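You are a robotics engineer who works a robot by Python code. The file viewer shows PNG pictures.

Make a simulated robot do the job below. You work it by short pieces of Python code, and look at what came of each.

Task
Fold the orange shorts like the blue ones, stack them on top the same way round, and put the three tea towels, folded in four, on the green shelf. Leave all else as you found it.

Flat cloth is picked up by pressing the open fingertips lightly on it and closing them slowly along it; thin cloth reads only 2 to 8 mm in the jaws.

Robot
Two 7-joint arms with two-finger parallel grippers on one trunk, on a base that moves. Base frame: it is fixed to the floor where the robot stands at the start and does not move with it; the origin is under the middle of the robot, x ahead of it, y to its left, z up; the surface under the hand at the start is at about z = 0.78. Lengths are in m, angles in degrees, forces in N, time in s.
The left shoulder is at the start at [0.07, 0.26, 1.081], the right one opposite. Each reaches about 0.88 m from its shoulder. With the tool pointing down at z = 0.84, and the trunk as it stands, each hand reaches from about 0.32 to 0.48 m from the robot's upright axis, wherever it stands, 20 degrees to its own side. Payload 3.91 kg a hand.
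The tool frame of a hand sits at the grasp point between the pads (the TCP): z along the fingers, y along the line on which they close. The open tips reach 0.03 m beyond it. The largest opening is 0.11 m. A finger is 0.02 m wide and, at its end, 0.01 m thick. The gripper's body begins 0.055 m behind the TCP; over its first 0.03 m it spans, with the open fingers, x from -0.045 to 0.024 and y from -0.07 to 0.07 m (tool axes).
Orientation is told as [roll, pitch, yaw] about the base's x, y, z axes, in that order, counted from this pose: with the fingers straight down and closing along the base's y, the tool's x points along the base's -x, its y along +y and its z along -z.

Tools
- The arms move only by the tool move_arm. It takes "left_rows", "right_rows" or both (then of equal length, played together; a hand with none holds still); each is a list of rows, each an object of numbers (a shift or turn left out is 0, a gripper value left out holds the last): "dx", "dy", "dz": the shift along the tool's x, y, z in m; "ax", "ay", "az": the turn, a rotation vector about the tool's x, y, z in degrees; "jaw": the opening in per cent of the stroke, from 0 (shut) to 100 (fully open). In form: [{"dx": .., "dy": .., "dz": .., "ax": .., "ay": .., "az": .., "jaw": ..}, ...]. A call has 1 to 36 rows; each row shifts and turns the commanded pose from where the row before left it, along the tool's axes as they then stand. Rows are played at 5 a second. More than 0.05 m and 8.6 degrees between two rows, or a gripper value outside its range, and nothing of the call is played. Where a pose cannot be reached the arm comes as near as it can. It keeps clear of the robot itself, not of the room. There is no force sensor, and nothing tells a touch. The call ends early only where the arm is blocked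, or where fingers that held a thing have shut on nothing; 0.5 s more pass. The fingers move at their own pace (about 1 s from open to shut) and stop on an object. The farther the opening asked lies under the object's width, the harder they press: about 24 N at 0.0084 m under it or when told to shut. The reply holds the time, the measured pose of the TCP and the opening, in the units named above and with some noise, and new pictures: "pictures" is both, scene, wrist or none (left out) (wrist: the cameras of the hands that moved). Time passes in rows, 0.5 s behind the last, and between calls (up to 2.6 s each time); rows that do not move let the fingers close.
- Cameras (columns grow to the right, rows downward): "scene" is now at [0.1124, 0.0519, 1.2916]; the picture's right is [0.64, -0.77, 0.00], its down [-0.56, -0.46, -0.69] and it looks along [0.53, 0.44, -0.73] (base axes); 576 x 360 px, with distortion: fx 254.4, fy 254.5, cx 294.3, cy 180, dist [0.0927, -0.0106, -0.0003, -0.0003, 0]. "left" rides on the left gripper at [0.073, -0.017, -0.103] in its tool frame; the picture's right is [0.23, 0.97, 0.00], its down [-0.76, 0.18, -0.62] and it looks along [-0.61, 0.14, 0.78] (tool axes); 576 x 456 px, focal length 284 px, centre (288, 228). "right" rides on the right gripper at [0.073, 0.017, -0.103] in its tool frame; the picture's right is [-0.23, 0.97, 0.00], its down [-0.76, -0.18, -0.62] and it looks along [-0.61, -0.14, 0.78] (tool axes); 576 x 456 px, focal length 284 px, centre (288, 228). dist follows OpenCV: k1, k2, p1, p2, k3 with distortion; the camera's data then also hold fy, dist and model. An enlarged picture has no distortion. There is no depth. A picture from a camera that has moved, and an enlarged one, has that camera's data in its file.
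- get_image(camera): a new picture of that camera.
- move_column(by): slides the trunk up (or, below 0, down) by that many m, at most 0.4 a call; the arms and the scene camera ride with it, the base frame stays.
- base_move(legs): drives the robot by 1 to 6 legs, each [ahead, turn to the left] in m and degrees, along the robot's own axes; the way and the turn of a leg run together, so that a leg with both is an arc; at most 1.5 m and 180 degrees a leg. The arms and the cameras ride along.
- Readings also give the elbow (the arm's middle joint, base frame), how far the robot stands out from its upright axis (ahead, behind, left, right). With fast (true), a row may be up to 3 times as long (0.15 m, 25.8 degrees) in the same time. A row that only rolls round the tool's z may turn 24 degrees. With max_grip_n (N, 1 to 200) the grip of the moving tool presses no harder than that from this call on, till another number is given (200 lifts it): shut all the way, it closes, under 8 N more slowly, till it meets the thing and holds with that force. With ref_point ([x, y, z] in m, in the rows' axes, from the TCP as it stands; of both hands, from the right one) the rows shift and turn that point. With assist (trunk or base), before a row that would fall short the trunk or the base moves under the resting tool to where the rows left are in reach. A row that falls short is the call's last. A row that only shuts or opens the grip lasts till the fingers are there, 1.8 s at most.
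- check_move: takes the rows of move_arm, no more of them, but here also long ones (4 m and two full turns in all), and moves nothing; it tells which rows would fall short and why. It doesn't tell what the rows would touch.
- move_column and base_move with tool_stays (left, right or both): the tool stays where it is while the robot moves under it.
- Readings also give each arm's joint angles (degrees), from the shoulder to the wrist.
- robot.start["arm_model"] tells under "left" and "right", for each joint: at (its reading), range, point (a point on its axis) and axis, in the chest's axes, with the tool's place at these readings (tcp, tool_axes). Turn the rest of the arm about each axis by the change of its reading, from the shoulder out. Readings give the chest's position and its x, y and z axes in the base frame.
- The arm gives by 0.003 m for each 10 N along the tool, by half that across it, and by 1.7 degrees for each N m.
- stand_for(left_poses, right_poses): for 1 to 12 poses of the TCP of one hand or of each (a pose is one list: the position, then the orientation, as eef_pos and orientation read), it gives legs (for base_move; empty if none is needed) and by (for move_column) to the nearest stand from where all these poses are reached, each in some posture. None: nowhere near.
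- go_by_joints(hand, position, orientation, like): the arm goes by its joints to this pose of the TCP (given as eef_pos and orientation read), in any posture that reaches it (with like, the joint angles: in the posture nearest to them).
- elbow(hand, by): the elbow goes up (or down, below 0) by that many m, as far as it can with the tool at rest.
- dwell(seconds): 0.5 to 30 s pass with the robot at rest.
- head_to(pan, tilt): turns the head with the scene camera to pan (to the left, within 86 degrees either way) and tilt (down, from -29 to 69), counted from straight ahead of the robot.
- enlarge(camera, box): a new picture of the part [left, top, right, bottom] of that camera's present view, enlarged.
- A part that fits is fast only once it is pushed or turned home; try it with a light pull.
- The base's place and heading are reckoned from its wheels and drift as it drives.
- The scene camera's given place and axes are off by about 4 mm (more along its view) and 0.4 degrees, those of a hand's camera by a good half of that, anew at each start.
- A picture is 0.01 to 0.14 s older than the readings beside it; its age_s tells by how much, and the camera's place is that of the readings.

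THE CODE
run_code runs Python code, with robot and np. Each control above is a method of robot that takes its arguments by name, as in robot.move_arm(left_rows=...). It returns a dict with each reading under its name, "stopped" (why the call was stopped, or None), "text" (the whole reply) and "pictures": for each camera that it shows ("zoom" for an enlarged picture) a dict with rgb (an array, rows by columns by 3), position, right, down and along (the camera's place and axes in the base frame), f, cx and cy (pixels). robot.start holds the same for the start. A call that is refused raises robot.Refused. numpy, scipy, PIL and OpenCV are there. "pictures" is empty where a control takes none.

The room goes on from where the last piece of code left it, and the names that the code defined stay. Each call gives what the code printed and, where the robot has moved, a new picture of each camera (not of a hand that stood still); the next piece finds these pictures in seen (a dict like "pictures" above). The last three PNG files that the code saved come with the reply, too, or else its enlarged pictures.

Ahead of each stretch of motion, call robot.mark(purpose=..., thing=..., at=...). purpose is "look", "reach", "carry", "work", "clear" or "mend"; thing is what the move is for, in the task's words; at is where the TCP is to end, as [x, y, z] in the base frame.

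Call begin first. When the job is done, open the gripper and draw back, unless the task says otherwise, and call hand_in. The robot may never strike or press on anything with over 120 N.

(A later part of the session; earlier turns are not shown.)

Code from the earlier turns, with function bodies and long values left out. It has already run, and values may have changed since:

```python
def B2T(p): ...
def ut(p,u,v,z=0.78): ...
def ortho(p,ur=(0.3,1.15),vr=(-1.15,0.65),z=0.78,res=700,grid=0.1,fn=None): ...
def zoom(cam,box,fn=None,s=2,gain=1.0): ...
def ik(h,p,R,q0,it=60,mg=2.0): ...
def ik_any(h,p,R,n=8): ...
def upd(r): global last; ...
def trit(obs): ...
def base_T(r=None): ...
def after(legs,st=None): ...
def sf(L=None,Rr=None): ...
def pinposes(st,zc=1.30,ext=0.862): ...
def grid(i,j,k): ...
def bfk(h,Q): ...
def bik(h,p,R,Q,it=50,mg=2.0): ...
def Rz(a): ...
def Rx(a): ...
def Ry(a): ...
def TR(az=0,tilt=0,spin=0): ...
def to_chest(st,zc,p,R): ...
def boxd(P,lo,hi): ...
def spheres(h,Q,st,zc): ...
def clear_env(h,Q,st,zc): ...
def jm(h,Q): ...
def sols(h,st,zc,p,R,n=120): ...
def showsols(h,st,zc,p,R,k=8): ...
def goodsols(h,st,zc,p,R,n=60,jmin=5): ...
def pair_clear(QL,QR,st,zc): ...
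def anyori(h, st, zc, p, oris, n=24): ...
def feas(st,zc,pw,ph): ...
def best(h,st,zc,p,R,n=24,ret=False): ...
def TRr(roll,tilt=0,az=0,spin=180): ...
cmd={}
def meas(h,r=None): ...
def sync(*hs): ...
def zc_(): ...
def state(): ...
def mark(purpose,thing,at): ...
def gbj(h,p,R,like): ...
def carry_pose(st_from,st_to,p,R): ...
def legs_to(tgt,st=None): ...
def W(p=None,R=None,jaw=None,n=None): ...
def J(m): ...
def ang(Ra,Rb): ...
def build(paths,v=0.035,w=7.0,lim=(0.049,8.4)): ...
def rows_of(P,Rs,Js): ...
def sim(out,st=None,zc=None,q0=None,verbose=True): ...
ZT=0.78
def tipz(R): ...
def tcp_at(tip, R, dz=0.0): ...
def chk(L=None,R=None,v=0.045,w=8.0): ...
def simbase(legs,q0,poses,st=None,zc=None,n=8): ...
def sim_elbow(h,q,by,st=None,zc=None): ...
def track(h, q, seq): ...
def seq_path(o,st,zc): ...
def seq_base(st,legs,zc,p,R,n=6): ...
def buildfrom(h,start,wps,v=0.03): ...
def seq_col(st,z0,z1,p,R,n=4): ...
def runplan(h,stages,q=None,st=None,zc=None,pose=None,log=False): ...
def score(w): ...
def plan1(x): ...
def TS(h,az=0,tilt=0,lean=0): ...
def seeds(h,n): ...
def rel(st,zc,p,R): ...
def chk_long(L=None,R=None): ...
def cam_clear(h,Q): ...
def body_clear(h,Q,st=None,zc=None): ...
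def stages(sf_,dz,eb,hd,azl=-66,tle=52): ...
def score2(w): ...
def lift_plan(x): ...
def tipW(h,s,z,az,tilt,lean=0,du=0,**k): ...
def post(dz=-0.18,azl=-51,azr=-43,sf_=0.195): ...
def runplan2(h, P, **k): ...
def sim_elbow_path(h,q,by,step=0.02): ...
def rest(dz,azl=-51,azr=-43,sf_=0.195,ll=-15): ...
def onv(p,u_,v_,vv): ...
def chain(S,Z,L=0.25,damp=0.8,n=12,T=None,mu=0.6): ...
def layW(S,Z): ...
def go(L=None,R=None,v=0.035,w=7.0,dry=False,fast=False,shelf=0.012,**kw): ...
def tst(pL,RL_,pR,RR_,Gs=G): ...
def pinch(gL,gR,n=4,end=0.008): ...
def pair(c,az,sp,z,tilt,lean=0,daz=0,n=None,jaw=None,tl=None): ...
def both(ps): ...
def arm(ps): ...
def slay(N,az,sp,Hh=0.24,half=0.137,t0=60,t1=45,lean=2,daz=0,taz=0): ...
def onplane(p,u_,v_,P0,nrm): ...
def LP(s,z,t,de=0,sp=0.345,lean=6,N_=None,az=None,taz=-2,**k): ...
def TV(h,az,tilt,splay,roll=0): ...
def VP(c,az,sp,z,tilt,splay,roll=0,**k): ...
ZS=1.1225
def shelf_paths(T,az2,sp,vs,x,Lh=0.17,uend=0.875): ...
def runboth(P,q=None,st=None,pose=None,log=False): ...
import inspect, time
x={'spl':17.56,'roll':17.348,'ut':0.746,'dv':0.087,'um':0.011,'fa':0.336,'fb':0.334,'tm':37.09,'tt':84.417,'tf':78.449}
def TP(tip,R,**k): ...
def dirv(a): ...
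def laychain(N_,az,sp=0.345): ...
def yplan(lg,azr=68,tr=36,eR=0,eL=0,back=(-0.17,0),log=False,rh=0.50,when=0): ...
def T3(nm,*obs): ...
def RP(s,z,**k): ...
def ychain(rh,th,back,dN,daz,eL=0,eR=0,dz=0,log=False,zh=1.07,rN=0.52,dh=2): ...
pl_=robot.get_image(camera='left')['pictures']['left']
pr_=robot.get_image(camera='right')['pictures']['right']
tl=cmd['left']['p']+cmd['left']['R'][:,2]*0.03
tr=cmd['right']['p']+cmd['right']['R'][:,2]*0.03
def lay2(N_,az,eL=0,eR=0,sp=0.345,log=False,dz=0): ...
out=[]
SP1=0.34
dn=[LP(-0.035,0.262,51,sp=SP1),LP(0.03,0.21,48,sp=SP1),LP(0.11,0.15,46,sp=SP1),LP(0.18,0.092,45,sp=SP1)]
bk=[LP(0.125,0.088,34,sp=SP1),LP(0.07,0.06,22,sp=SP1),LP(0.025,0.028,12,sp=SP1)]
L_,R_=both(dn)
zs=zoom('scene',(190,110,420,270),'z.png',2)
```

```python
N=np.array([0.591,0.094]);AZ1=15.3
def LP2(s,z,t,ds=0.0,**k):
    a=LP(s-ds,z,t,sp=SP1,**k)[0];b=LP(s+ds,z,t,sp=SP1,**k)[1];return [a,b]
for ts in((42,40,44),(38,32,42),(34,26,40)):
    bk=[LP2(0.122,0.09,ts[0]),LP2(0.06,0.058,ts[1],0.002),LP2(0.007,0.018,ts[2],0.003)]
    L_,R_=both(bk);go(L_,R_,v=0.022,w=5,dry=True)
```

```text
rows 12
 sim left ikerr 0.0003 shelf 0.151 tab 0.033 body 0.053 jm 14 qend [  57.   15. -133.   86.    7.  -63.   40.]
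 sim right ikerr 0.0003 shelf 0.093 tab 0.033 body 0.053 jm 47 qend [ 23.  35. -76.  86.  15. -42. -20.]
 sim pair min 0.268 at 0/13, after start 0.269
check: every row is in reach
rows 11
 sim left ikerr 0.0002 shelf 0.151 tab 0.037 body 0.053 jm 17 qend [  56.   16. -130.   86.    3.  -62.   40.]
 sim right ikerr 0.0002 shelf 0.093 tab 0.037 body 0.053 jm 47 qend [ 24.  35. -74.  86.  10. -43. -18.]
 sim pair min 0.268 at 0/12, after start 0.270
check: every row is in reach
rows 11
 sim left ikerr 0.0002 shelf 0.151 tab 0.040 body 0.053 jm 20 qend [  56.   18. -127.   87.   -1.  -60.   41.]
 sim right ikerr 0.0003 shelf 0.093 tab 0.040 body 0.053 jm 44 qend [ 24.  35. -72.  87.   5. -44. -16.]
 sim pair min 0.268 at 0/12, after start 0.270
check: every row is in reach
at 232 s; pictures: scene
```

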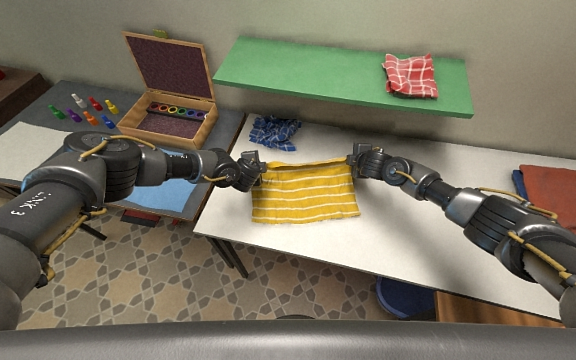

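```python
ts=(42,40,44)
bk=[LP2(0.122,0.09,ts[0]),LP2(0.06,0.058,ts[1],0.002),LP2(0.009,0.018,ts[2],0.003)]
L_,R_=both(bk);mark('work','yellow tea towel',L_[-1]['p']);go(L_,R_,v=0.022,w=5);state()
zs=zoom('scene',(200,140,400,270),'z.png',2)
ortho(zs,(0.48,0.85),(-0.17,0.37),z=0.79,res=1800,grid=0.05,fn='o.png')
```

```text
t 234.9 base [ 0.081  0.04  12.   ] zc 1.408 head [0.0, 56.0]
  left [0.5304 0.257  0.8182] dir [ 0.69  0.08 -0.72] y [0.68 0.24 0.69] open 0.0025 q [  56.   16. -131.   85.    9.  -62.   37.] elb [0.36 0.45 1.18] shelf 0.327 err [-0.7  0.1 -1.3]
  right [ 0.6266 -0.0741  0.8194] dir [ 0.66  0.23 -0.72] y [-0.72 -0.09 -0.69] open 0.0019 q [ 24.  34. -76.  85.  14. -42. -19.] elb [ 0.38 -0.36  1.11] shelf 0.250 err [-1.  -0.3 -0.1]
at 235 s; pictures: scene, right, left, z.png, o.png
```

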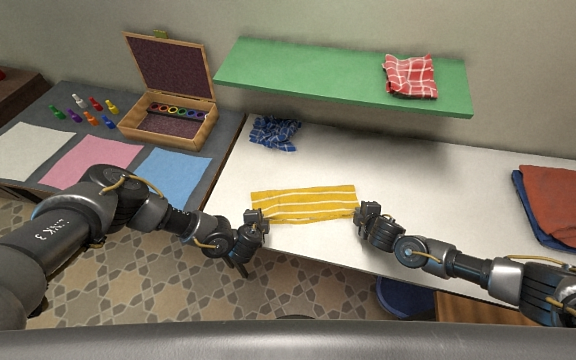

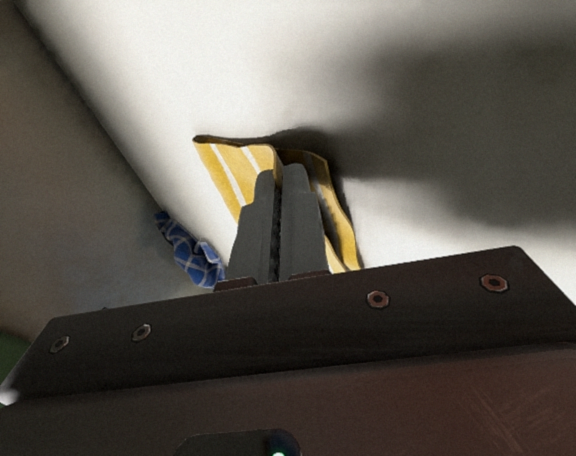

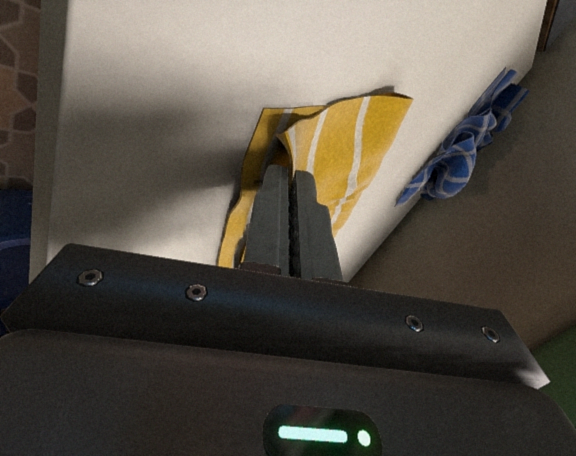

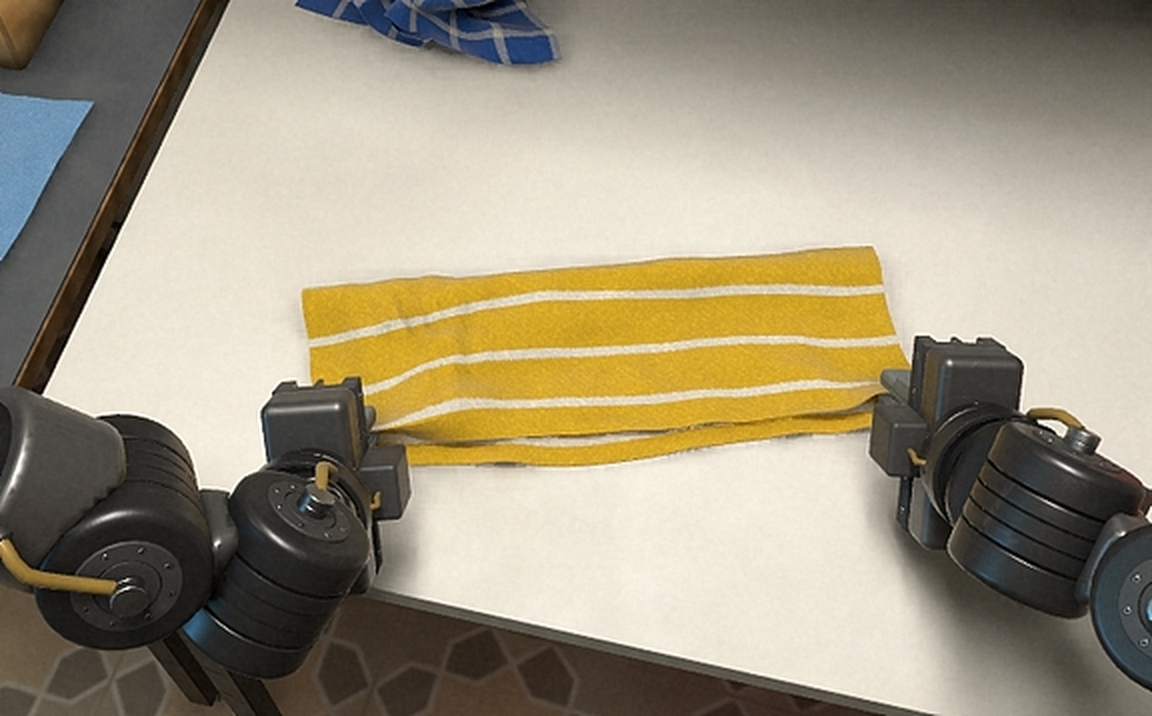

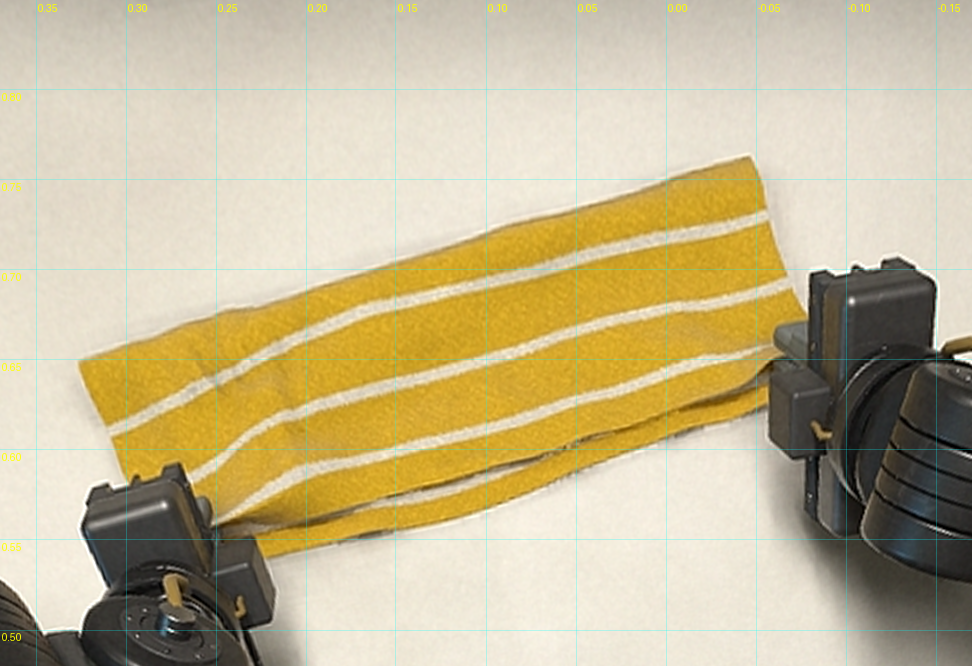

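```python
rel_=[LP2(0.003,0.016,44,0.005,n=2),LP2(0.003,0.020,44,0.005,jaw=J(0.022),n=2),LP2(0.003,0.020,44,0.005,n=1),LP2(-0.03,0.05,42,0.005,n=2)]
T2=[0.651,0.1225];AZ2=-74;SP2=0.088;vs=0.08
def lay_sh(vs,spl,sp,ue=0.866):
    return [VP([1.012,vs],0,sp,ZS+0.16,76,spl),VP([0.945,vs],0,sp,ZS+0.086,67,spl),VP([ue,vs],0,sp,ZS+0.016,56,spl)]
def pinchplan(lg,x,T2,AZ2,SP2,vs,first,log=False,turn=None):
    pre,grip,lift,over,_=shelf_paths(T2,AZ2,SP2,vs,x)
    for w in grip: w['p'][2]=ZT+tipz(w['R'])
    over=[W(w['p']+[0,0,0.015],w['R']) for w in over]
    st=after(lg);toP=[W(*rel(st,zc_(),w['p'],w['R']),jaw=J(0.072)) for w in pre]
    P=[arm(first+[toP]),('ride',lg),arm([grip]),arm(lift+[over]),arm(lay_sh(vs,x['spl'],SP2))]
    r=runboth(P,log=log)
    return min(score2(r['left'][0]),score2(r['right'][0])),r,P
rng=np.random.default_rng(0)
sig=dict(spl=1.0,roll=3,ut=0.015,dv=0.025,um=0.015,fa=0.08,fb=0.08,tm=6,tt=3,tf=2)
def search(lg,x,fn,T=45):
    t0=time.time();b=fn(lg,x)[0];print('start',b)
    while time.time()-t0<T:
        k=rng.choice([0.4,1.0]);x2={a:float(v_+(rng.normal()*sig[a]*k if rng.random()<0.4 else 0)) for a,v_ in x.items()}
        x2['spl']=float(np.clip(x2['spl'],17,21));x2['roll']=float(np.clip(x2['roll'],0,20));x2['ut']=min(x2['ut'],0.755);x2['tt']=min(x2['tt'],86);x2['tf']=float(np.clip(x2['tf'],72,82))
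        l2=[[lg[0][0]+rng.normal()*0.01*k*(rng.random()<0.5),lg[0][1]+rng.normal()*2.5*k*(rng.random()<0.5)]]
        s=fn(l2,x2)[0]
        if s>b: b,lg,x=s,l2,x2
    return b,lg,x
x_red=dict(x)
fn=lambda lg,x,**k:pinchplan(lg,x,T2,AZ2,SP2,vs,rel_,**k)
b,lgY,xY=search([[0.08,-13]],dict(x_red,dv=0.0),fn)
print(b,np.round(lgY,3),{k:round(v_,3) for k,v_ in xY.items()});fn(lgY,xY,log=True);
```

```text
start -1.4251153722135332
12.898470895464603 [[  0.041 -14.809]] {'spl': 17.0, 'roll': 14.03, 'ut': 0.71, 'dv': -0.005, 'um': 0.004, 'fa': 0.281, 'fb': 0.229, 'tm': 62.667, 'tt': 77.795, 'tf': 77.609}
    left arm [ 0.08  0.04 12.  ] 1.41 [ 0.     0.137  0.053 14.495  0.031] [  80.    8. -127.   66.  -45.    9.   -7.] elb [0.45 0.41 1.32]
    left ride [ 0.12  0.04 -2.81] 1.41 [ 0.     0.061  0.053 19.601  0.175] [  80.    8. -127.   66.  -45.    9.   -7.] elb [0.57 0.31 1.32]
    left arm [ 0.12  0.04 -2.81] 1.41 [0.    0.066 0.053 7.223 0.076] [  63.   -8. -140.   27.  -43.   24.  -14.] elb [0.52 0.21 1.22]
    left arm [ 0.12  0.04 -2.81] 1.41 [ 0.     0.072  0.053 13.735  0.084] [ 91.  17. -96.  54. -10. -22.  13.] elb [0.58 0.36 1.41]
    left arm [ 0.12  0.04 -2.81] 1.41 [ 0.     0.032  0.053 41.575  0.095] [ 79.  30. -95.  92. -26. -42.  29.] elb [0.55 0.44 1.34]
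    right arm [ 0.08  0.04 12.  ] 1.41 [ 0.     0.252  0.03  15.658  0.031] [ 22.  -7. -71.  79.  41. -75.  11.] elb [ 0.33 -0.09  1.07]
    right ride [ 0.12  0.04 -2.81] 1.41 [ 0.     0.235  0.03  15.658  0.153] [ 22.  -7. -71.  79.  41. -75.  11.] elb [ 0.33 -0.15  1.07]
    right arm [ 0.12  0.04 -2.81] 1.41 [ 0.     0.25   0.031 11.764  0.055] [ 14. -11. -53.  62.  22. -52.  16.] elb [ 0.29 -0.13  1.06]
    right arm [ 0.12  0.04 -2.81] 1.41 [0.    0.158 0.03  7.259 0.083] [ 76. -15. -19.  27.  -4. -23. -70.] elb [ 0.54 -0.13  1.35]
    right arm [ 0.12  0.04 -2.81] 1.41 [0.    0.032 0.035 9.159 0.095] [ 38. -10. -23.  80.  -5. -61. -68.] elb [ 0.43 -0.15  1.14]
at 235 s; pictures: none, as the robot has not moved
```

```python
def chk_plan(P):
    st=base_T();Ls=[];Rs=[]
    for s in P:
        if s[0]=='ride': st=after(s[1],st)
        elif s[0]=='arm':
            for a,b in zip(s[1]['left'],s[1]['right']):
                if a['p'] is None: continue
                Ls.append(rel(st,zc_(),a['p'],a['R']));Rs.append(rel(st,zc_(),b['p'],b['R']))
    return chk_long(Ls,Rs)
s,r,P=fn(lgY,xY)
print(chk_plan(P))
for lg,x_ in(([[0.07,-12]],xY),([[0.075,-10]],dict(xY,roll=17)),([[0.06,-14]],dict(xY,roll=16))):
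    s,r,P=fn(lg,x_);print(lg,s,r['left'][0].round(3),r['right'][0].round(3),chk_plan(P))
```

```text
right hand would fall short: row 9 (row 9: the arm would meet the robot's body; short by 0.022 m and 1.0 degrees; another posture of the arm reaches the last pose; with assist the robot looks for a place from which the rows are in reach)
[[0.07, -12]] 9.0 [ 0.     0.032  0.053 10.174  0.031] [0.    0.032 0.029 3.    0.031] right hand would fall short: row 9, 10 (row 9: the arm would meet the robot's body; short by 0.065 m and 4.0 degrees; another posture of the arm reaches the last pose; with assist the robot looks for a place from which the rows are in reach)
[[0.075, -10]] 9.0 [ 0.     0.032  0.052 11.719  0.031] [0.003 0.032 0.031 3.    0.031] right hand would fall short: row 9, 10, 11, 12, 13 (row 9: the arm would meet the robot's body; short by 0.053 m and 4.0 degrees; another posture of the arm reaches the last pose; with assist the robot looks for a place from which the rows are in reach)
[[0.06, -14]] 9.0 [ 0.     0.032  0.053 10.86   0.031] [0.    0.032 0.03  3.    0.031] right hand would fall short: row 9 (row 9: the arm would meet the robot's body; short by 0.057 m and 4.0 degrees; another posture of the arm reaches the last pose; with assist the robot looks for a place from which the rows are in reach)
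at 235 s; pictures: scene
```

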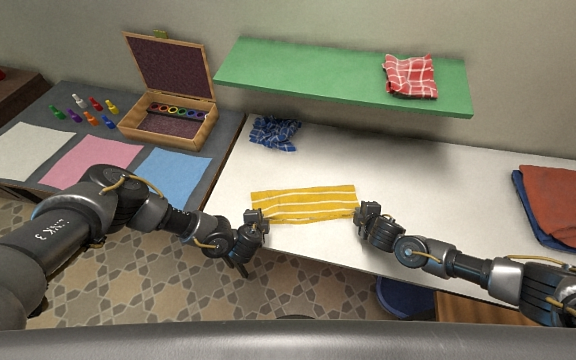

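```python
for lg in([[0.08,-17]],[[0.08,-14]],[[0.07,-15]]):
  for dv in(-0.11,-0.08,-0.05):
    for ut_ in (0.746,0.73):
        x_=dict(x_red,dv=dv,ut=ut_);s,r,P=fn(lg,x_);print(lg,dv,ut_,round(s,1),r['left'][0].round(3),r['right'][0].round(3),r['right'][1].round(),chk_plan(P)[:110])
```

```text
[[0.08, -17]] -0.11 0.746 7.6 [ 0.     0.032  0.052 14.495  0.031] [0.    0.032 0.014 8.986 0.031] [ 61.  11. -67.  86. -30. -54.   4.] every row is in reach
[[0.08, -17]] -0.11 0.73 5.3 [ 0.     0.032  0.052 14.495  0.031] [0.    0.032 0.012 5.754 0.031] [ 59.  10. -63.  86. -30. -55.  -0.] right hand would fall short: row 9 (row 9: the arm would meet the robot's body; short by 0.063 m and 12.0 degr
[[0.08, -17]] -0.08 0.746 7.1 [ 0.     0.032  0.052 14.495  0.031] [0.    0.032 0.014 6.852 0.031] [ 56.   9. -59.  86. -29. -56.  -5.] right hand would fall short: row 9 (row 9: the arm would meet the robot's body; short by 0.051 m and 10.0 degr
[[0.08, -17]] -0.08 0.73 5.4 [ 0.     0.032  0.052 14.495  0.031] [0.    0.032 0.012 3.634 0.031] [ 54.   8. -56.  86. -28. -57.  -9.] right hand would fall short: row 9 (row 9: the arm would meet the robot's body; short by 0.084 m and 16.0 degr
[[0.08, -17]] -0.05 0.746 6.9 [ 0.     0.032  0.052 14.495  0.031] [0.    0.032 0.014 5.199 0.031] [ 53.   7. -55.  86. -28. -57. -11.] right hand would fall short: row 9 (row 9: the arm would meet the robot's body; short by 0.077 m and 15.0 degr
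[[0.08, -17]] -0.05 0.73 4.8 [ 0.     0.032  0.052 13.719  0.031] [0.003 0.032 0.011 3.    0.031] [ 53.   8. -55.  86. -28. -57. -10.] right hand would fall short: row 9 (row 9: the arm would meet the robot's body; short by 0.101 m and 19.0 degr
[[0.08, -14]] -0.11 0.746 6.9 [ 0.     0.032  0.053 14.495  0.031] [0.    0.032 0.014 6.613 0.031] [ 56.  13. -60.  90. -31. -57.  -0.] right hand would fall short: row 9 (row 9: the arm would meet the robot's body; short by 0.031 m and 6.0 degre
[[0.08, -14]] -0.11 0.73 4.7 [ 0.     0.032  0.053 14.495  0.031] [0.    0.032 0.011 3.285 0.031] [ 53.  12. -55.  90. -30. -58.  -6.] right hand would fall short: row 9 (row 9: the arm would meet the robot's body; short by 0.071 m and 13.0 degr
[[0.08, -14]] -0.08 0.746 6.9 [ 0.     0.032  0.053 14.495  0.031] [0.    0.032 0.014 4.394 0.031] [ 51.  11. -53.  90. -29. -59. -10.] right hand would fall short: row 9 (row 9: the arm would meet the robot's body; short by 0.074 m and 14.0 degr
[[0.08, -14]] -0.08 0.73 6.8 [ 0.     0.032  0.053 14.495  0.031] [0.005 0.032 0.013 3.    0.031] [ 47.   9. -47.  90. -27. -61. -18.] right hand would fall short: row 9 (row 9: the arm would meet the robot's body; short by 0.095 m and 18.0 degr
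[[0.08, -14]] -0.05 0.746 6.8 [ 0.     0.032  0.053 14.495  0.031] [0.001 0.032 0.013 3.    0.031] [ 49.  10. -49.  90. -28. -60. -14.] right hand would fall short: row 9 (row 9: the arm would meet the robot's body; short by 0.102 m and 19.0 degr
[[0.08, -14]] -0.05 0.73 -6.3 [ 0.     0.032  0.053 14.495  0.031] [0.01  0.032 0.01  3.    0.031] [ 52.  11. -53.  90. -29. -59.  -9.] right hand would fall short: row 9, 10 (row 9: the arm would meet the robot's body; short by 0.117 m and 22.0 
[[0.07, -15]] -0.11 0.746 6.5 [ 0.     0.032  0.052 14.495  0.031] [0.    0.032 0.013 9.323 0.031] [ 64.  13. -71.  86. -31. -52.  10.] every row is in reach
[[0.07, -15]] -0.11 0.73 3.7 [ 0.     0.032  0.052 14.495  0.031] [0.    0.032 0.01  6.104 0.031] [ 62.  13. -67.  86. -30. -53.   6.] right hand would fall short: row 9 (row 9: the arm would meet the robot's body; short by 0.062 m and 11.0 degr
[[0.07, -15]] -0.08 0.746 5.9 [ 0.     0.032  0.052 14.495  0.031] [0.    0.032 0.012 7.161 0.031] [ 59.  12. -63.  86. -30. -54.   1.] right hand would fall short: row 9 (row 9: the arm would meet the robot's body; short by 0.046 m and 9.0 degre
[[0.07, -15]] -0.08 0.73 3.6 [ 0.     0.032  0.052 14.495  0.031] [0.    0.032 0.01  3.939 0.031] [ 57.  11. -60.  86. -30. -55.  -3.] right hand would fall short: row 9 (row 9: the arm would meet the robot's body; short by 0.083 m and 16.0 degr
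[[0.07, -15]] -0.05 0.746 5.6 [ 0.     0.032  0.052 14.495  0.031] [0.    0.032 0.012 5.504 0.031] [ 55.  11. -57.  86. -29. -56.  -6.] right hand would fall short: row 9 (row 9: the arm would meet the robot's body; short by 0.073 m and 14.0 degr
[[0.07, -15]] -0.05 0.73 3.7 [ 0.     0.032  0.052 14.495  0.031] [0.002 0.032 0.01  3.    0.031] [ 55.  10. -57.  86. -29. -56.  -7.] right hand would fall short: row 9 (row 9: the arm would meet the robot's body; short by 0.099 m and 19.0 degr
at 235 s; pictures: scene
```

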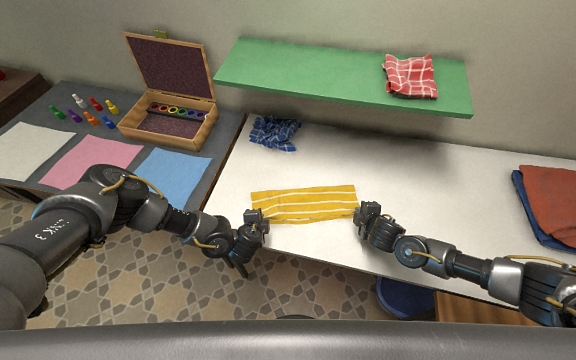

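```python
for lg in([[0.07,-15]],[[0.06,-15]]):
  for dv in(-0.11,-0.07):
    for fb in (0.2,0.08):
        x_=dict(x_red,dv=dv,fb=fb,fa=0.3);s,r,P=fn(lg,x_);print(lg,dv,fb,round(s,1),r['left'][0].round(3),r['right'][0].round(3),r['right'][1].round(),chk_plan(P)[:110])
```

```text
[[0.07, -15]] -0.11 0.2 12.8 [ 0.     0.032  0.052 14.495  0.031] [ 0.     0.032  0.026 10.321  0.031] [  91.   10. -114.   86.  -25.  -41.   49.] every row is in reach
[[0.07, -15]] -0.11 0.08 12.8 [0.002 0.032 0.049 7.212 0.031] [ 0.001  0.032  0.034 10.561  0.031] [ 47.   6. -45.  86. -25. -60. -24.] right hand would fall short: row 10, 11, 12, 13 (row 10: joint 3, 5 at its end (1 is at the shoulder); short b
[[0.07, -15]] -0.07 0.2 12.8 [ 0.     0.032  0.052 14.495  0.031] [ 0.     0.032  0.024 13.382  0.031] [ 75.  14. -87.  86. -30. -47.  26.] every row is in reach
[[0.07, -15]] -0.07 0.08 9.0 [ 0.     0.032  0.047 14.495  0.031] [0.003 0.032 0.032 3.    0.031] [ 105.   -1. -139.   87.  -15.  -35.   72.] every row is in reach
[[0.06, -15]] -0.11 0.2 12.8 [ 0.     0.032  0.052 14.391  0.031] [ 0.     0.032  0.028 12.159  0.031] [  94.    8. -118.   84.  -22.  -38.   52.] every row is in reach
[[0.06, -15]] -0.11 0.08 12.8 [ 0.     0.032  0.049 14.391  0.031] [ 0.003  0.032  0.033 12.437  0.031] [ 41.  -1. -34.  84. -17. -61. -44.] every row is in reach
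[[0.06, -15]] -0.07 0.2 12.8 [ 0.     0.032  0.052 14.391  0.031] [ 0.     0.032  0.025 13.63   0.031] [ 78.  13. -92.  83. -29. -44.  29.] every row is in reach
[[0.06, -15]] -0.07 0.08 2.2 [ 0.     0.032  0.049 14.391  0.031] [0.008 0.032 0.033 6.355 0.031] [  85.   12. -103.   84.  -27.  -41.   38.] every row is in reach
at 235 s; pictures: scene
```

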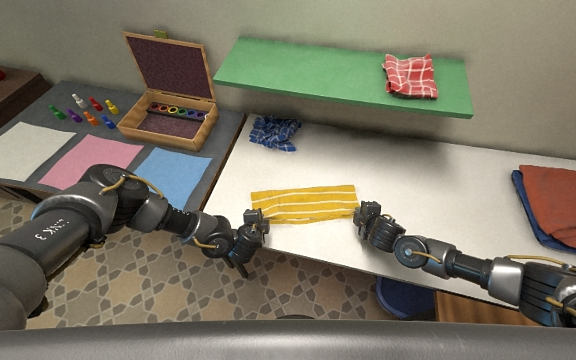

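```python
lgY=[[0.065,-15]];xY=dict(x_red,dv=-0.075,fb=0.22,fa=0.3)
s,r,P=fn(lgY,xY);print(s,chk_plan(P))
Lw,Rw=P[0][1]['left'],P[0][1]['right']
mark('clear','yellow tea towel',Lw[3]['p'])
go(Lw,Rw,v=0.035,w=8,dry=True)
go(Lw,Rw,v=0.035,w=8)
mark('reach','yellow tea towel',P[2][1]['left'][0]['p'])
r=runboth([('ride',lgY)],log=True)
assert min(r['left'][0][1],r['right'][0][1])>0.025
r=upd(robot.base_move(legs=lgY));sync();state()
pl_=robot.get_image(camera='left')['pictures']['left'];pr_=robot.get_image(camera='right')['pictures']['right'];sc=r['pictures']['scene']
for p_,n_ in((pr_,'a.png'),(pl_,'b.png'),(sc,'c.png')): ortho(p_,(0.5,0.82),(-0.12,0.38),z=0.784,res=1600,grid=0.05,fn=n_)
```

```text
12.821360071379159 every row is in reach
rows 19
 sim left ikerr 0.0001 shelf 0.161 tab 0.031 body 0.052 jm 14 qend [  80.   11. -125.   75.  -46.   -0.   -4.]
 sim right ikerr 0.0003 shelf 0.251 tab 0.031 body 0.033 jm 16 qend [ 19.  -7. -75.  82.  54. -71.   1.]
 sim pair min 0.071 at 19/20, after start 0.071
check: every row is in reach
    left ride [ 0.15  0.05 -3.  ] 1.41 [ 0.     0.061  0.053 23.914  0.175] [  79.   11. -123.   75.  -47.   -1.   -5.] elb [0.6  0.33 1.32]
    right ride [ 0.15  0.05 -3.  ] 1.41 [ 0.     0.241  0.034 16.838  0.143] [ 20.  -6. -76.  82.  53. -72.   4.] elb [ 0.34 -0.16  1.06]
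t 242.3 base [ 0.147  0.046 -2.3  ] zc 1.408 head [0.0, 56.0]
  left [0.6918 0.143  0.9138] dir [ 0.03 -0.1  -0.99] y [ 0.28 -0.95  0.1 ] open 0.0718 q [  79.   12. -123.   75.  -47.   -1.   -5.] elb [0.59 0.33 1.32] shelf 0.061 err [0. 0. 0.]
  right [0.5906 0.1124 0.9091] dir [ 0.57  0.08 -0.82] y [-0.28  0.95 -0.11] open 0.0718 q [ 24.  -4. -80.  83.  46. -75.  16.] elb [ 0.36 -0.17  1.07] shelf 0.239 err [0. 0. 0.]
at 242 s; pictures: scene, right, left, a.png, b.png, c.png
```

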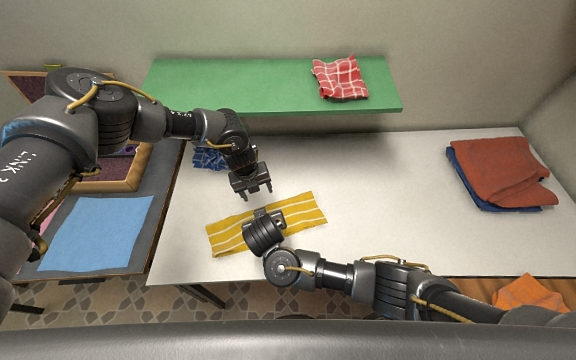

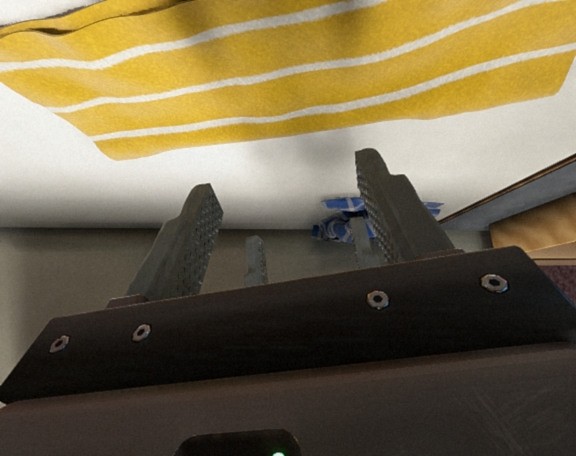

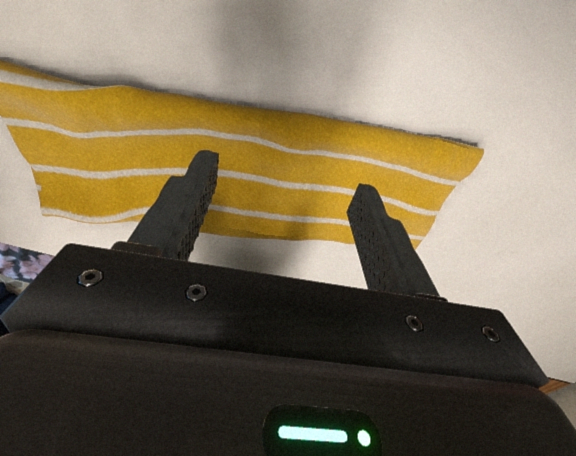

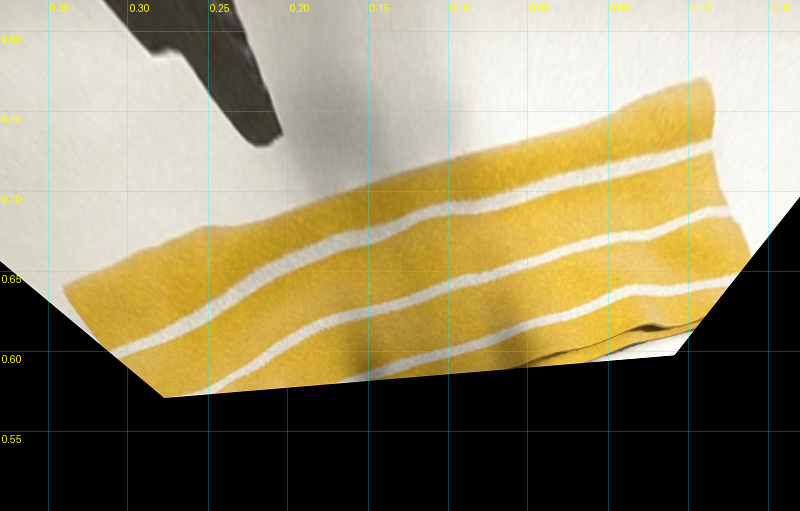

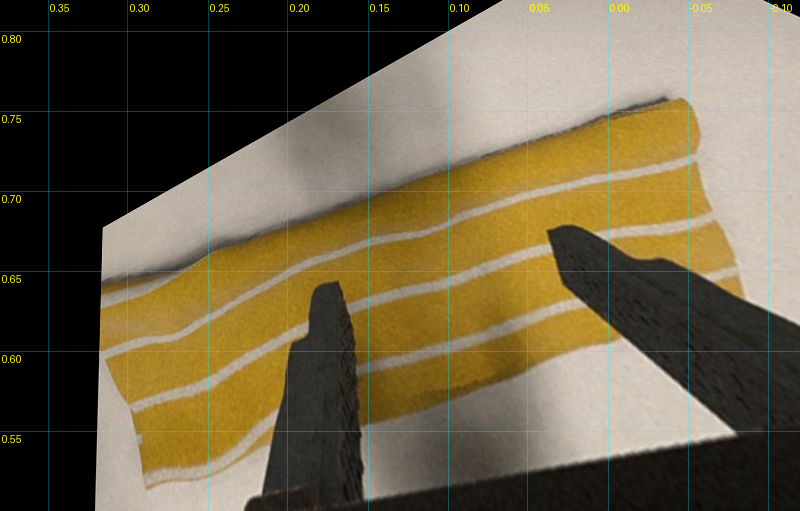

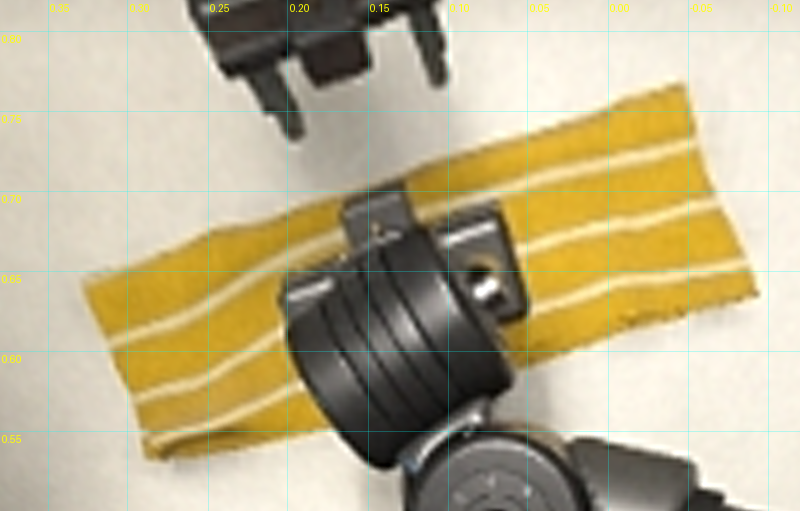

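```python
T2=[0.6365,0.117];AZ2=-73.4;SP2=0.100;vs=0.08;spl=xY['spl']
pre,grip,lift,over,_=shelf_paths(T2,AZ2,SP2,vs,xY)
for w in grip: w['p'][2]=ZT+tipz(w['R'])-0.0002
over=[W(w['p']+[0,0,0.015],w['R']) for w in over];lay=lay_sh(vs,spl,SP2)
P=[arm([grip]),arm(lift+[over]),arm(lay)]
c=chk_plan(P);print(c);r=runboth(P,log=True)
assert 'every row is in reach' in c
ab=[W(w['p']+[0,0,0.02],w['R']) for w in grip]
mark('reach','yellow tea towel',grip[0]['p'])
go([ab[0],W(grip[0]['p'],grip[0]['R'],n=2)],[ab[1],W(grip[1]['p'],grip[1]['R'],n=2)],v=0.03);state()
```

```text
every row is in reach
    left arm [ 0.15  0.05 -2.3 ] 1.41 [ 0.     0.08   0.053 17.334  0.075] [  66.   -2. -130.   48.  -46.    5.  -11.] elb [0.56 0.25 1.24]
    left arm [ 0.15  0.05 -2.3 ] 1.41 [ 0.     0.073  0.053 18.653  0.084] [ 86.  21. -86.  64. -11. -28.   5.] elb [0.6  0.39 1.39]
    left arm [ 0.15  0.05 -2.3 ] 1.41 [ 0.     0.032  0.053 45.169  0.095] [ 73.  32. -85.  97. -29. -46.  24.] elb [0.56 0.46 1.31]
    right arm [ 0.15  0.05 -2.3 ] 1.41 [ 0.     0.263  0.042 20.035  0.046] [ 11.  -3. -66.  73.  28. -53.  23.] elb [ 0.3  -0.17  1.04]
    right arm [ 0.15  0.05 -2.3 ] 1.41 [ 0.     0.149  0.02  11.87   0.074] [  93.    2. -102.   48.   -9.  -23.   19.] elb [ 0.59 -0.22  1.42]
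    right arm [ 0.15  0.05 -2.3 ] 1.41 [ 0.     0.032  0.053 27.205  0.095] [ 82.  15. -98.  87. -28. -44.  35.] elb [ 0.57 -0.3   1.35]
t 243.8 base [ 0.147  0.046 -2.3  ] zc 1.408 head [0.0, 56.0]
  left [0.6843 0.1302 0.8112] dir [-0.  0. -1.] y [ 0.28 -0.96 -0.  ] open 0.0718 q [  65.   -1. -126.   46.  -48.    4.  -14.] elb [0.56 0.25 1.23] shelf 0.079 err [-0.2 -1.1  1.4]
  right [0.5723 0.0979 0.8125] dir [ 0.55  0.16 -0.82] y [-0.28  0.96 -0.  ] open 0.072 q [ 12.  -4. -66.  72.  28. -53.  22.] elb [ 0.29 -0.17  1.04] shelf 0.306 err [0.2 0.1 2.4]
at 244 s; pictures: scene, right, left
```

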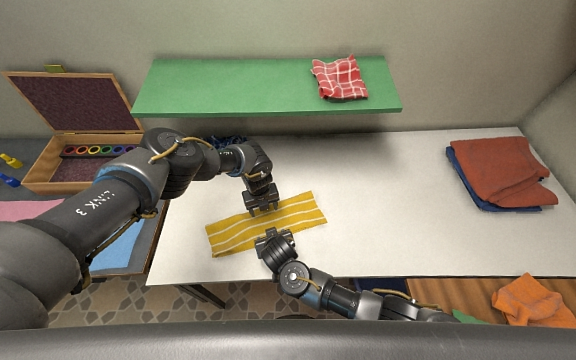

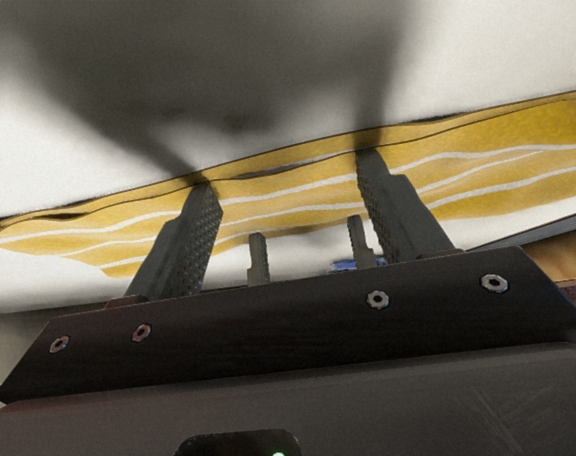

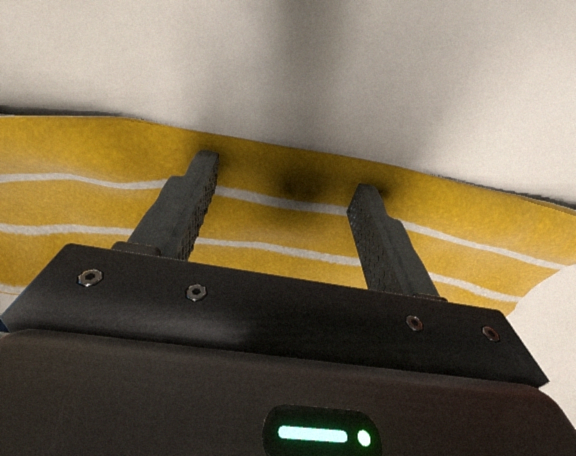

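```python
mark('work','yellow tea towel',grip[0]['p'])
cl=[W(jaw=J(0.016),n=9),W(jaw=0,n=1)]
go(cl,cl);state()
zr=zoom('right',(190,90,370,260),'b.png',1.5)
```

```text
t 248.7 base [ 0.147  0.046 -2.3  ] zc 1.408 head [0.0, 56.0]
  left [0.6841 0.1303 0.8113] dir [-0.  0. -1.] y [ 0.29 -0.96 -0.  ] open 0.0114 q [  65.   -1. -126.   46.  -48.    4.  -14.] elb [0.56 0.25 1.23] shelf 0.079 err [-0.4 -1.   1.5]
  right [0.5716 0.0989 0.8127] dir [ 0.55  0.17 -0.82] y [-0.29  0.96  0.01] open 0.0091 q [ 12.  -4. -66.  72.  27. -52.  23.] elb [ 0.29 -0.17  1.04] shelf 0.307 err [-0.5  1.   2.6]
at 249 s; pictures: scene, right, left, b.png
```

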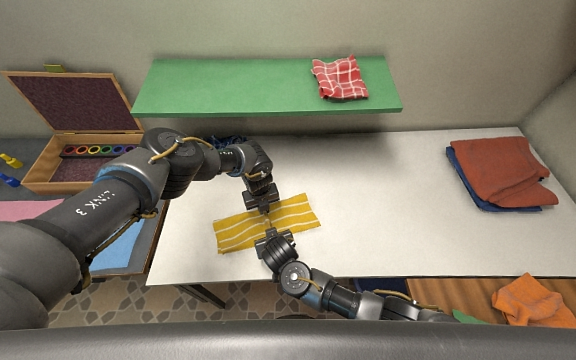

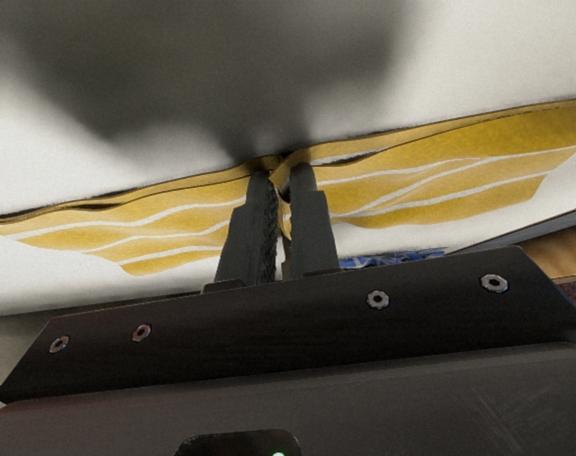

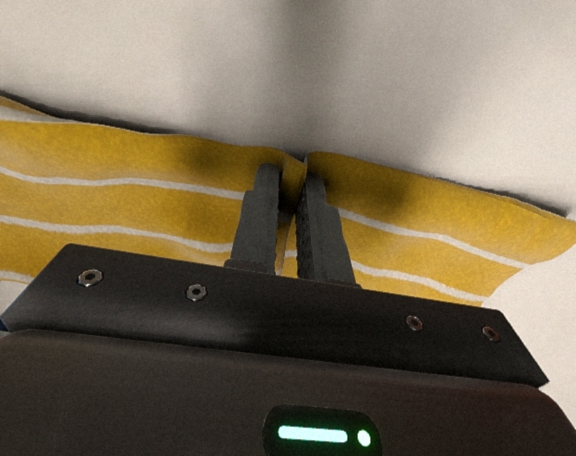

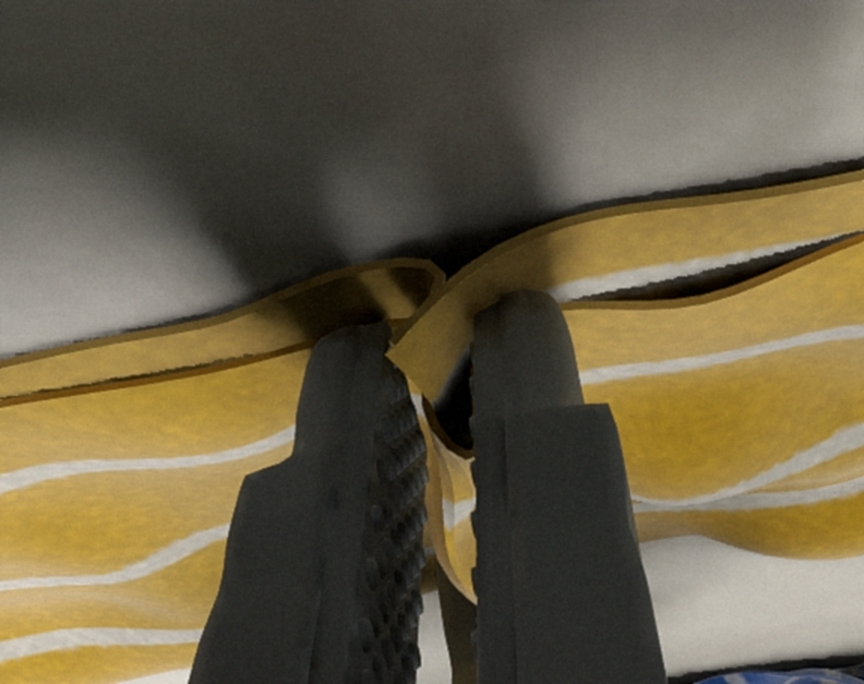

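```python
g=robot.get_image(camera='left');print(g['text'][:900])
zl=zoom('left',(200,100,380,270),'a.png',1.5,1.3)
```

```text
taken
at 249 s; pictures: a.png
```

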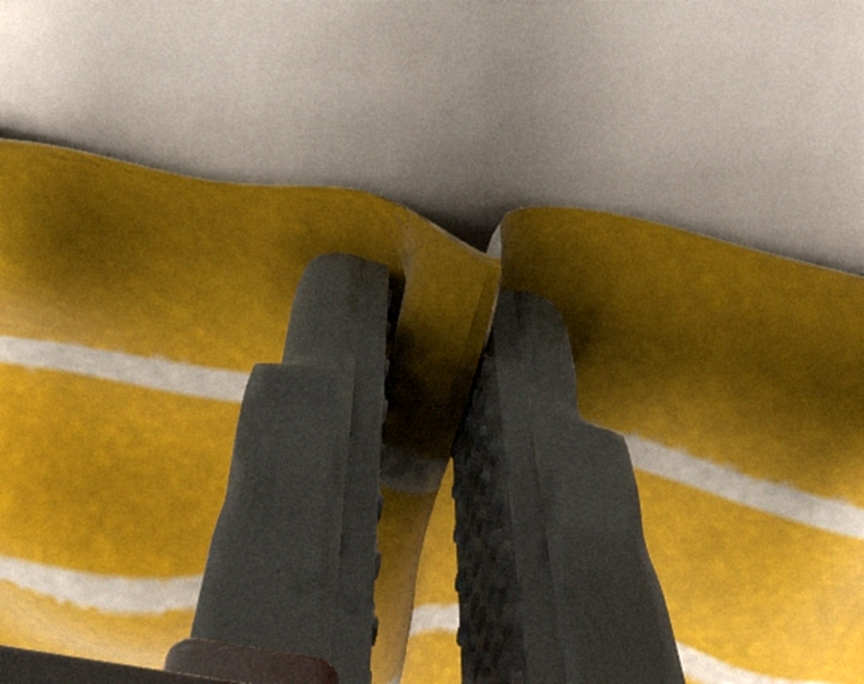

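```python
mark('carry','yellow tea towel',lift[-1][0]['p'])
l0=[W(w['p']+[0,0,0.005],w['R'],n=3) for w in grip]
L_,R_=both([l0]+lift)
go(L_,R_,v=0.03,w=6,dry=True)
go(L_,R_,v=0.03,w=6);state()
r=upd(robot.head_to(pan=0,tilt=32))
z=zoom('scene',(200,140,380,290),'z.png',2)
```

```text
rows 24
 sim left ikerr 0.0001 shelf 0.073 tab 0.075 body 0.053 jm 20 qend [ 76.  38. -87. 124.   4. -49. -10.]
 sim right ikerr 0.0003 shelf 0.149 tab 0.046 body 0.026 jm 13 qend [ 89.  26. -99. 131. -12. -96.  21.]
 sim pair min 0.080 at 10/25, after start 0.080
check: every row is in reach
t 254.5 base [ 0.147  0.046 -2.3  ] zc 1.408 head [0.0, 56.0]
  left [0.7357 0.0706 1.3254] dir [ 0.78 -0.62 -0.09] y [ 0.1  -0.03  1.  ] open 0.004 q [ 77.  38. -87. 124.   4. -49. -10.] elb [0.54 0.5  1.34] shelf 0.190 err [-0.9 -1.2  0.2]
  right [ 0.7026 -0.047   1.3256] dir [ 0.99  0.11 -0.09] y [-0.09  0.03 -1.  ] open 0.0032 q [ 87.  26. -96. 130. -14. -95.  21.] elb [ 0.55 -0.37  1.39] shelf 0.221 err [ 0.2 -0.5  0.4]
at 256 s; pictures: scene, right, left, z.png
```

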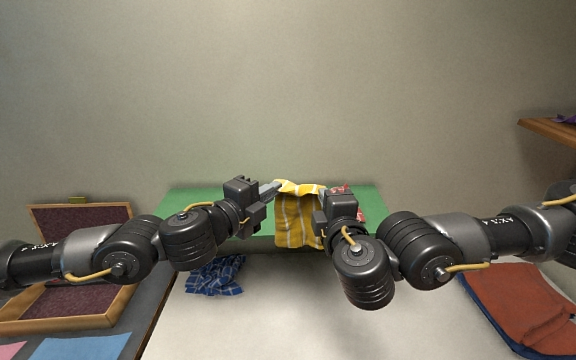

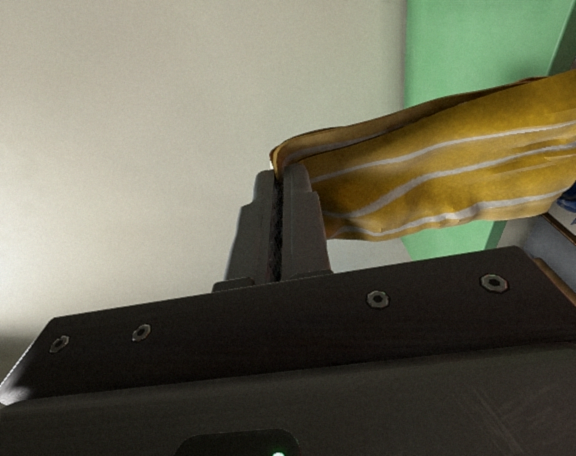

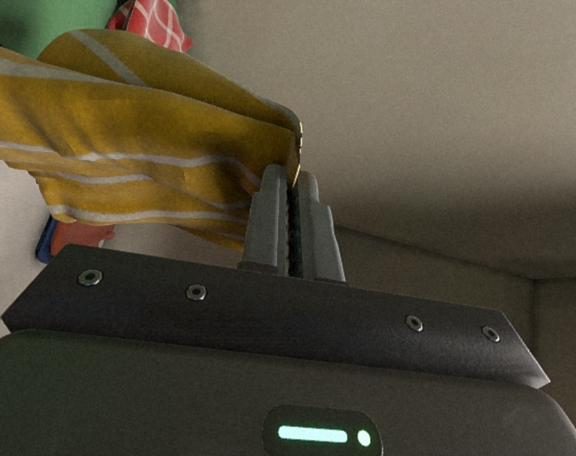

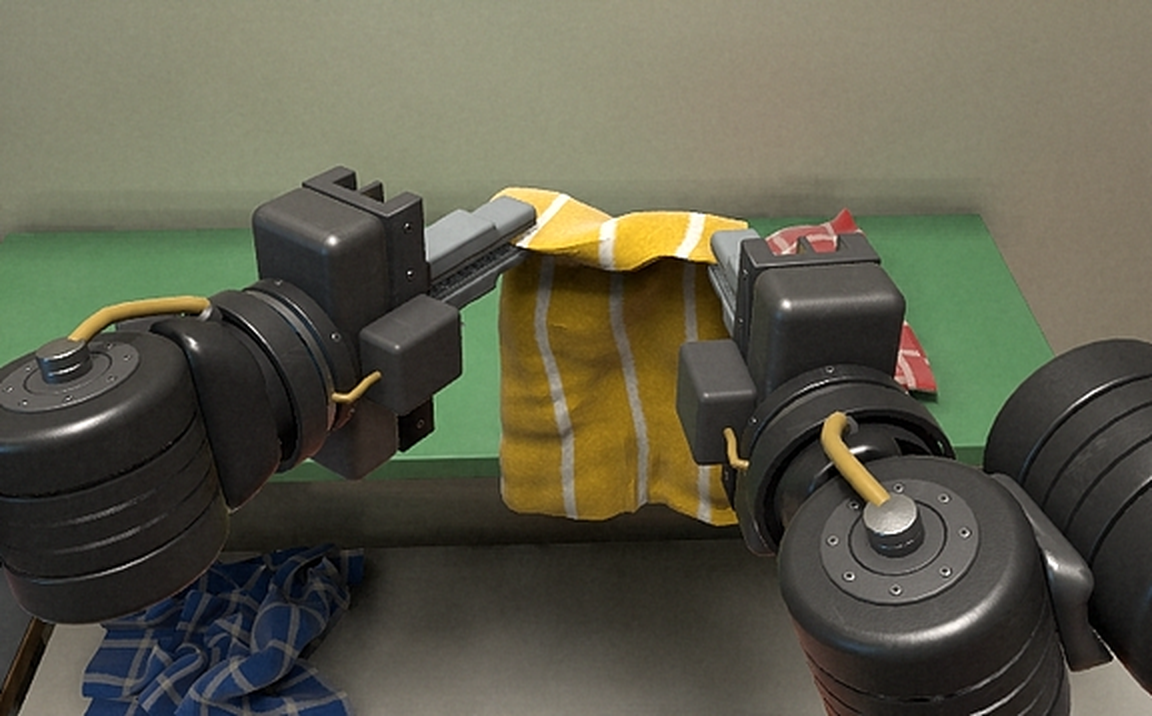

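```python
mid=VP([0.86,0.068],-4,SP2,ZS+0.215,82,spl+2)
ov=VP([1.038,vs],0,SP2,ZS+0.21,78.5,spl,n=8)
lay=lay_sh(vs,spl,SP2,0.864)
L_,R_=both([mid,ov]+lay)
go(L_,R_,v=0.026,w=5,dry=True)
mark('carry','yellow tea towel',L_[-1]['p'])
go(L_[:2],R_[:2],v=0.028,w=6)
go(L_[2:],R_[2:],v=0.025,w=5);state()
z=zoom('scene',(190,160,370,270),'z.png',2)
ortho(z,(0.78,1.12),(-0.22,0.28),z=ZS+0.008,res=1800,grid=0.05,fn='o.png')
```

```text
rows 25
 sim left ikerr 0.0002 shelf 0.034 tab 0.086 body 0.053 jm 20 qend [ 72.  32. -83.  97. -30. -47.  23.]
 sim right ikerr 0.0001 shelf 0.034 tab 0.086 body 0.026 jm 13 qend [ 77.  16. -91.  87. -29. -46.  29.]
 sim pair min 0.084 at 18/26, after start 0.084
check: every row is in reach
t 263.7 base [ 0.147  0.046 -2.3  ] zc 1.408 head [0.0, 32.1]
  left [0.8405 0.1378 1.155 ] dir [ 0.79 -0.3  -0.53] y [ 0.56 -0.    0.83] open 0.004 q [ 72.  32. -83.  97. -30. -46.  23.] elb [0.55 0.46 1.31] shelf 0.039 err [ 0.3 -1.2  0.5]
  right [0.8408 0.02   1.155 ] dir [ 0.79  0.3  -0.53] y [-0.56 -0.   -0.83] open 0.003 q [ 76.  15. -89.  86. -30. -46.  27.] elb [ 0.56 -0.3   1.32] shelf 0.038 err [ 0.5 -0.9  0.5]
at 264 s; pictures: scene, right, left, z.png, o.png
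```

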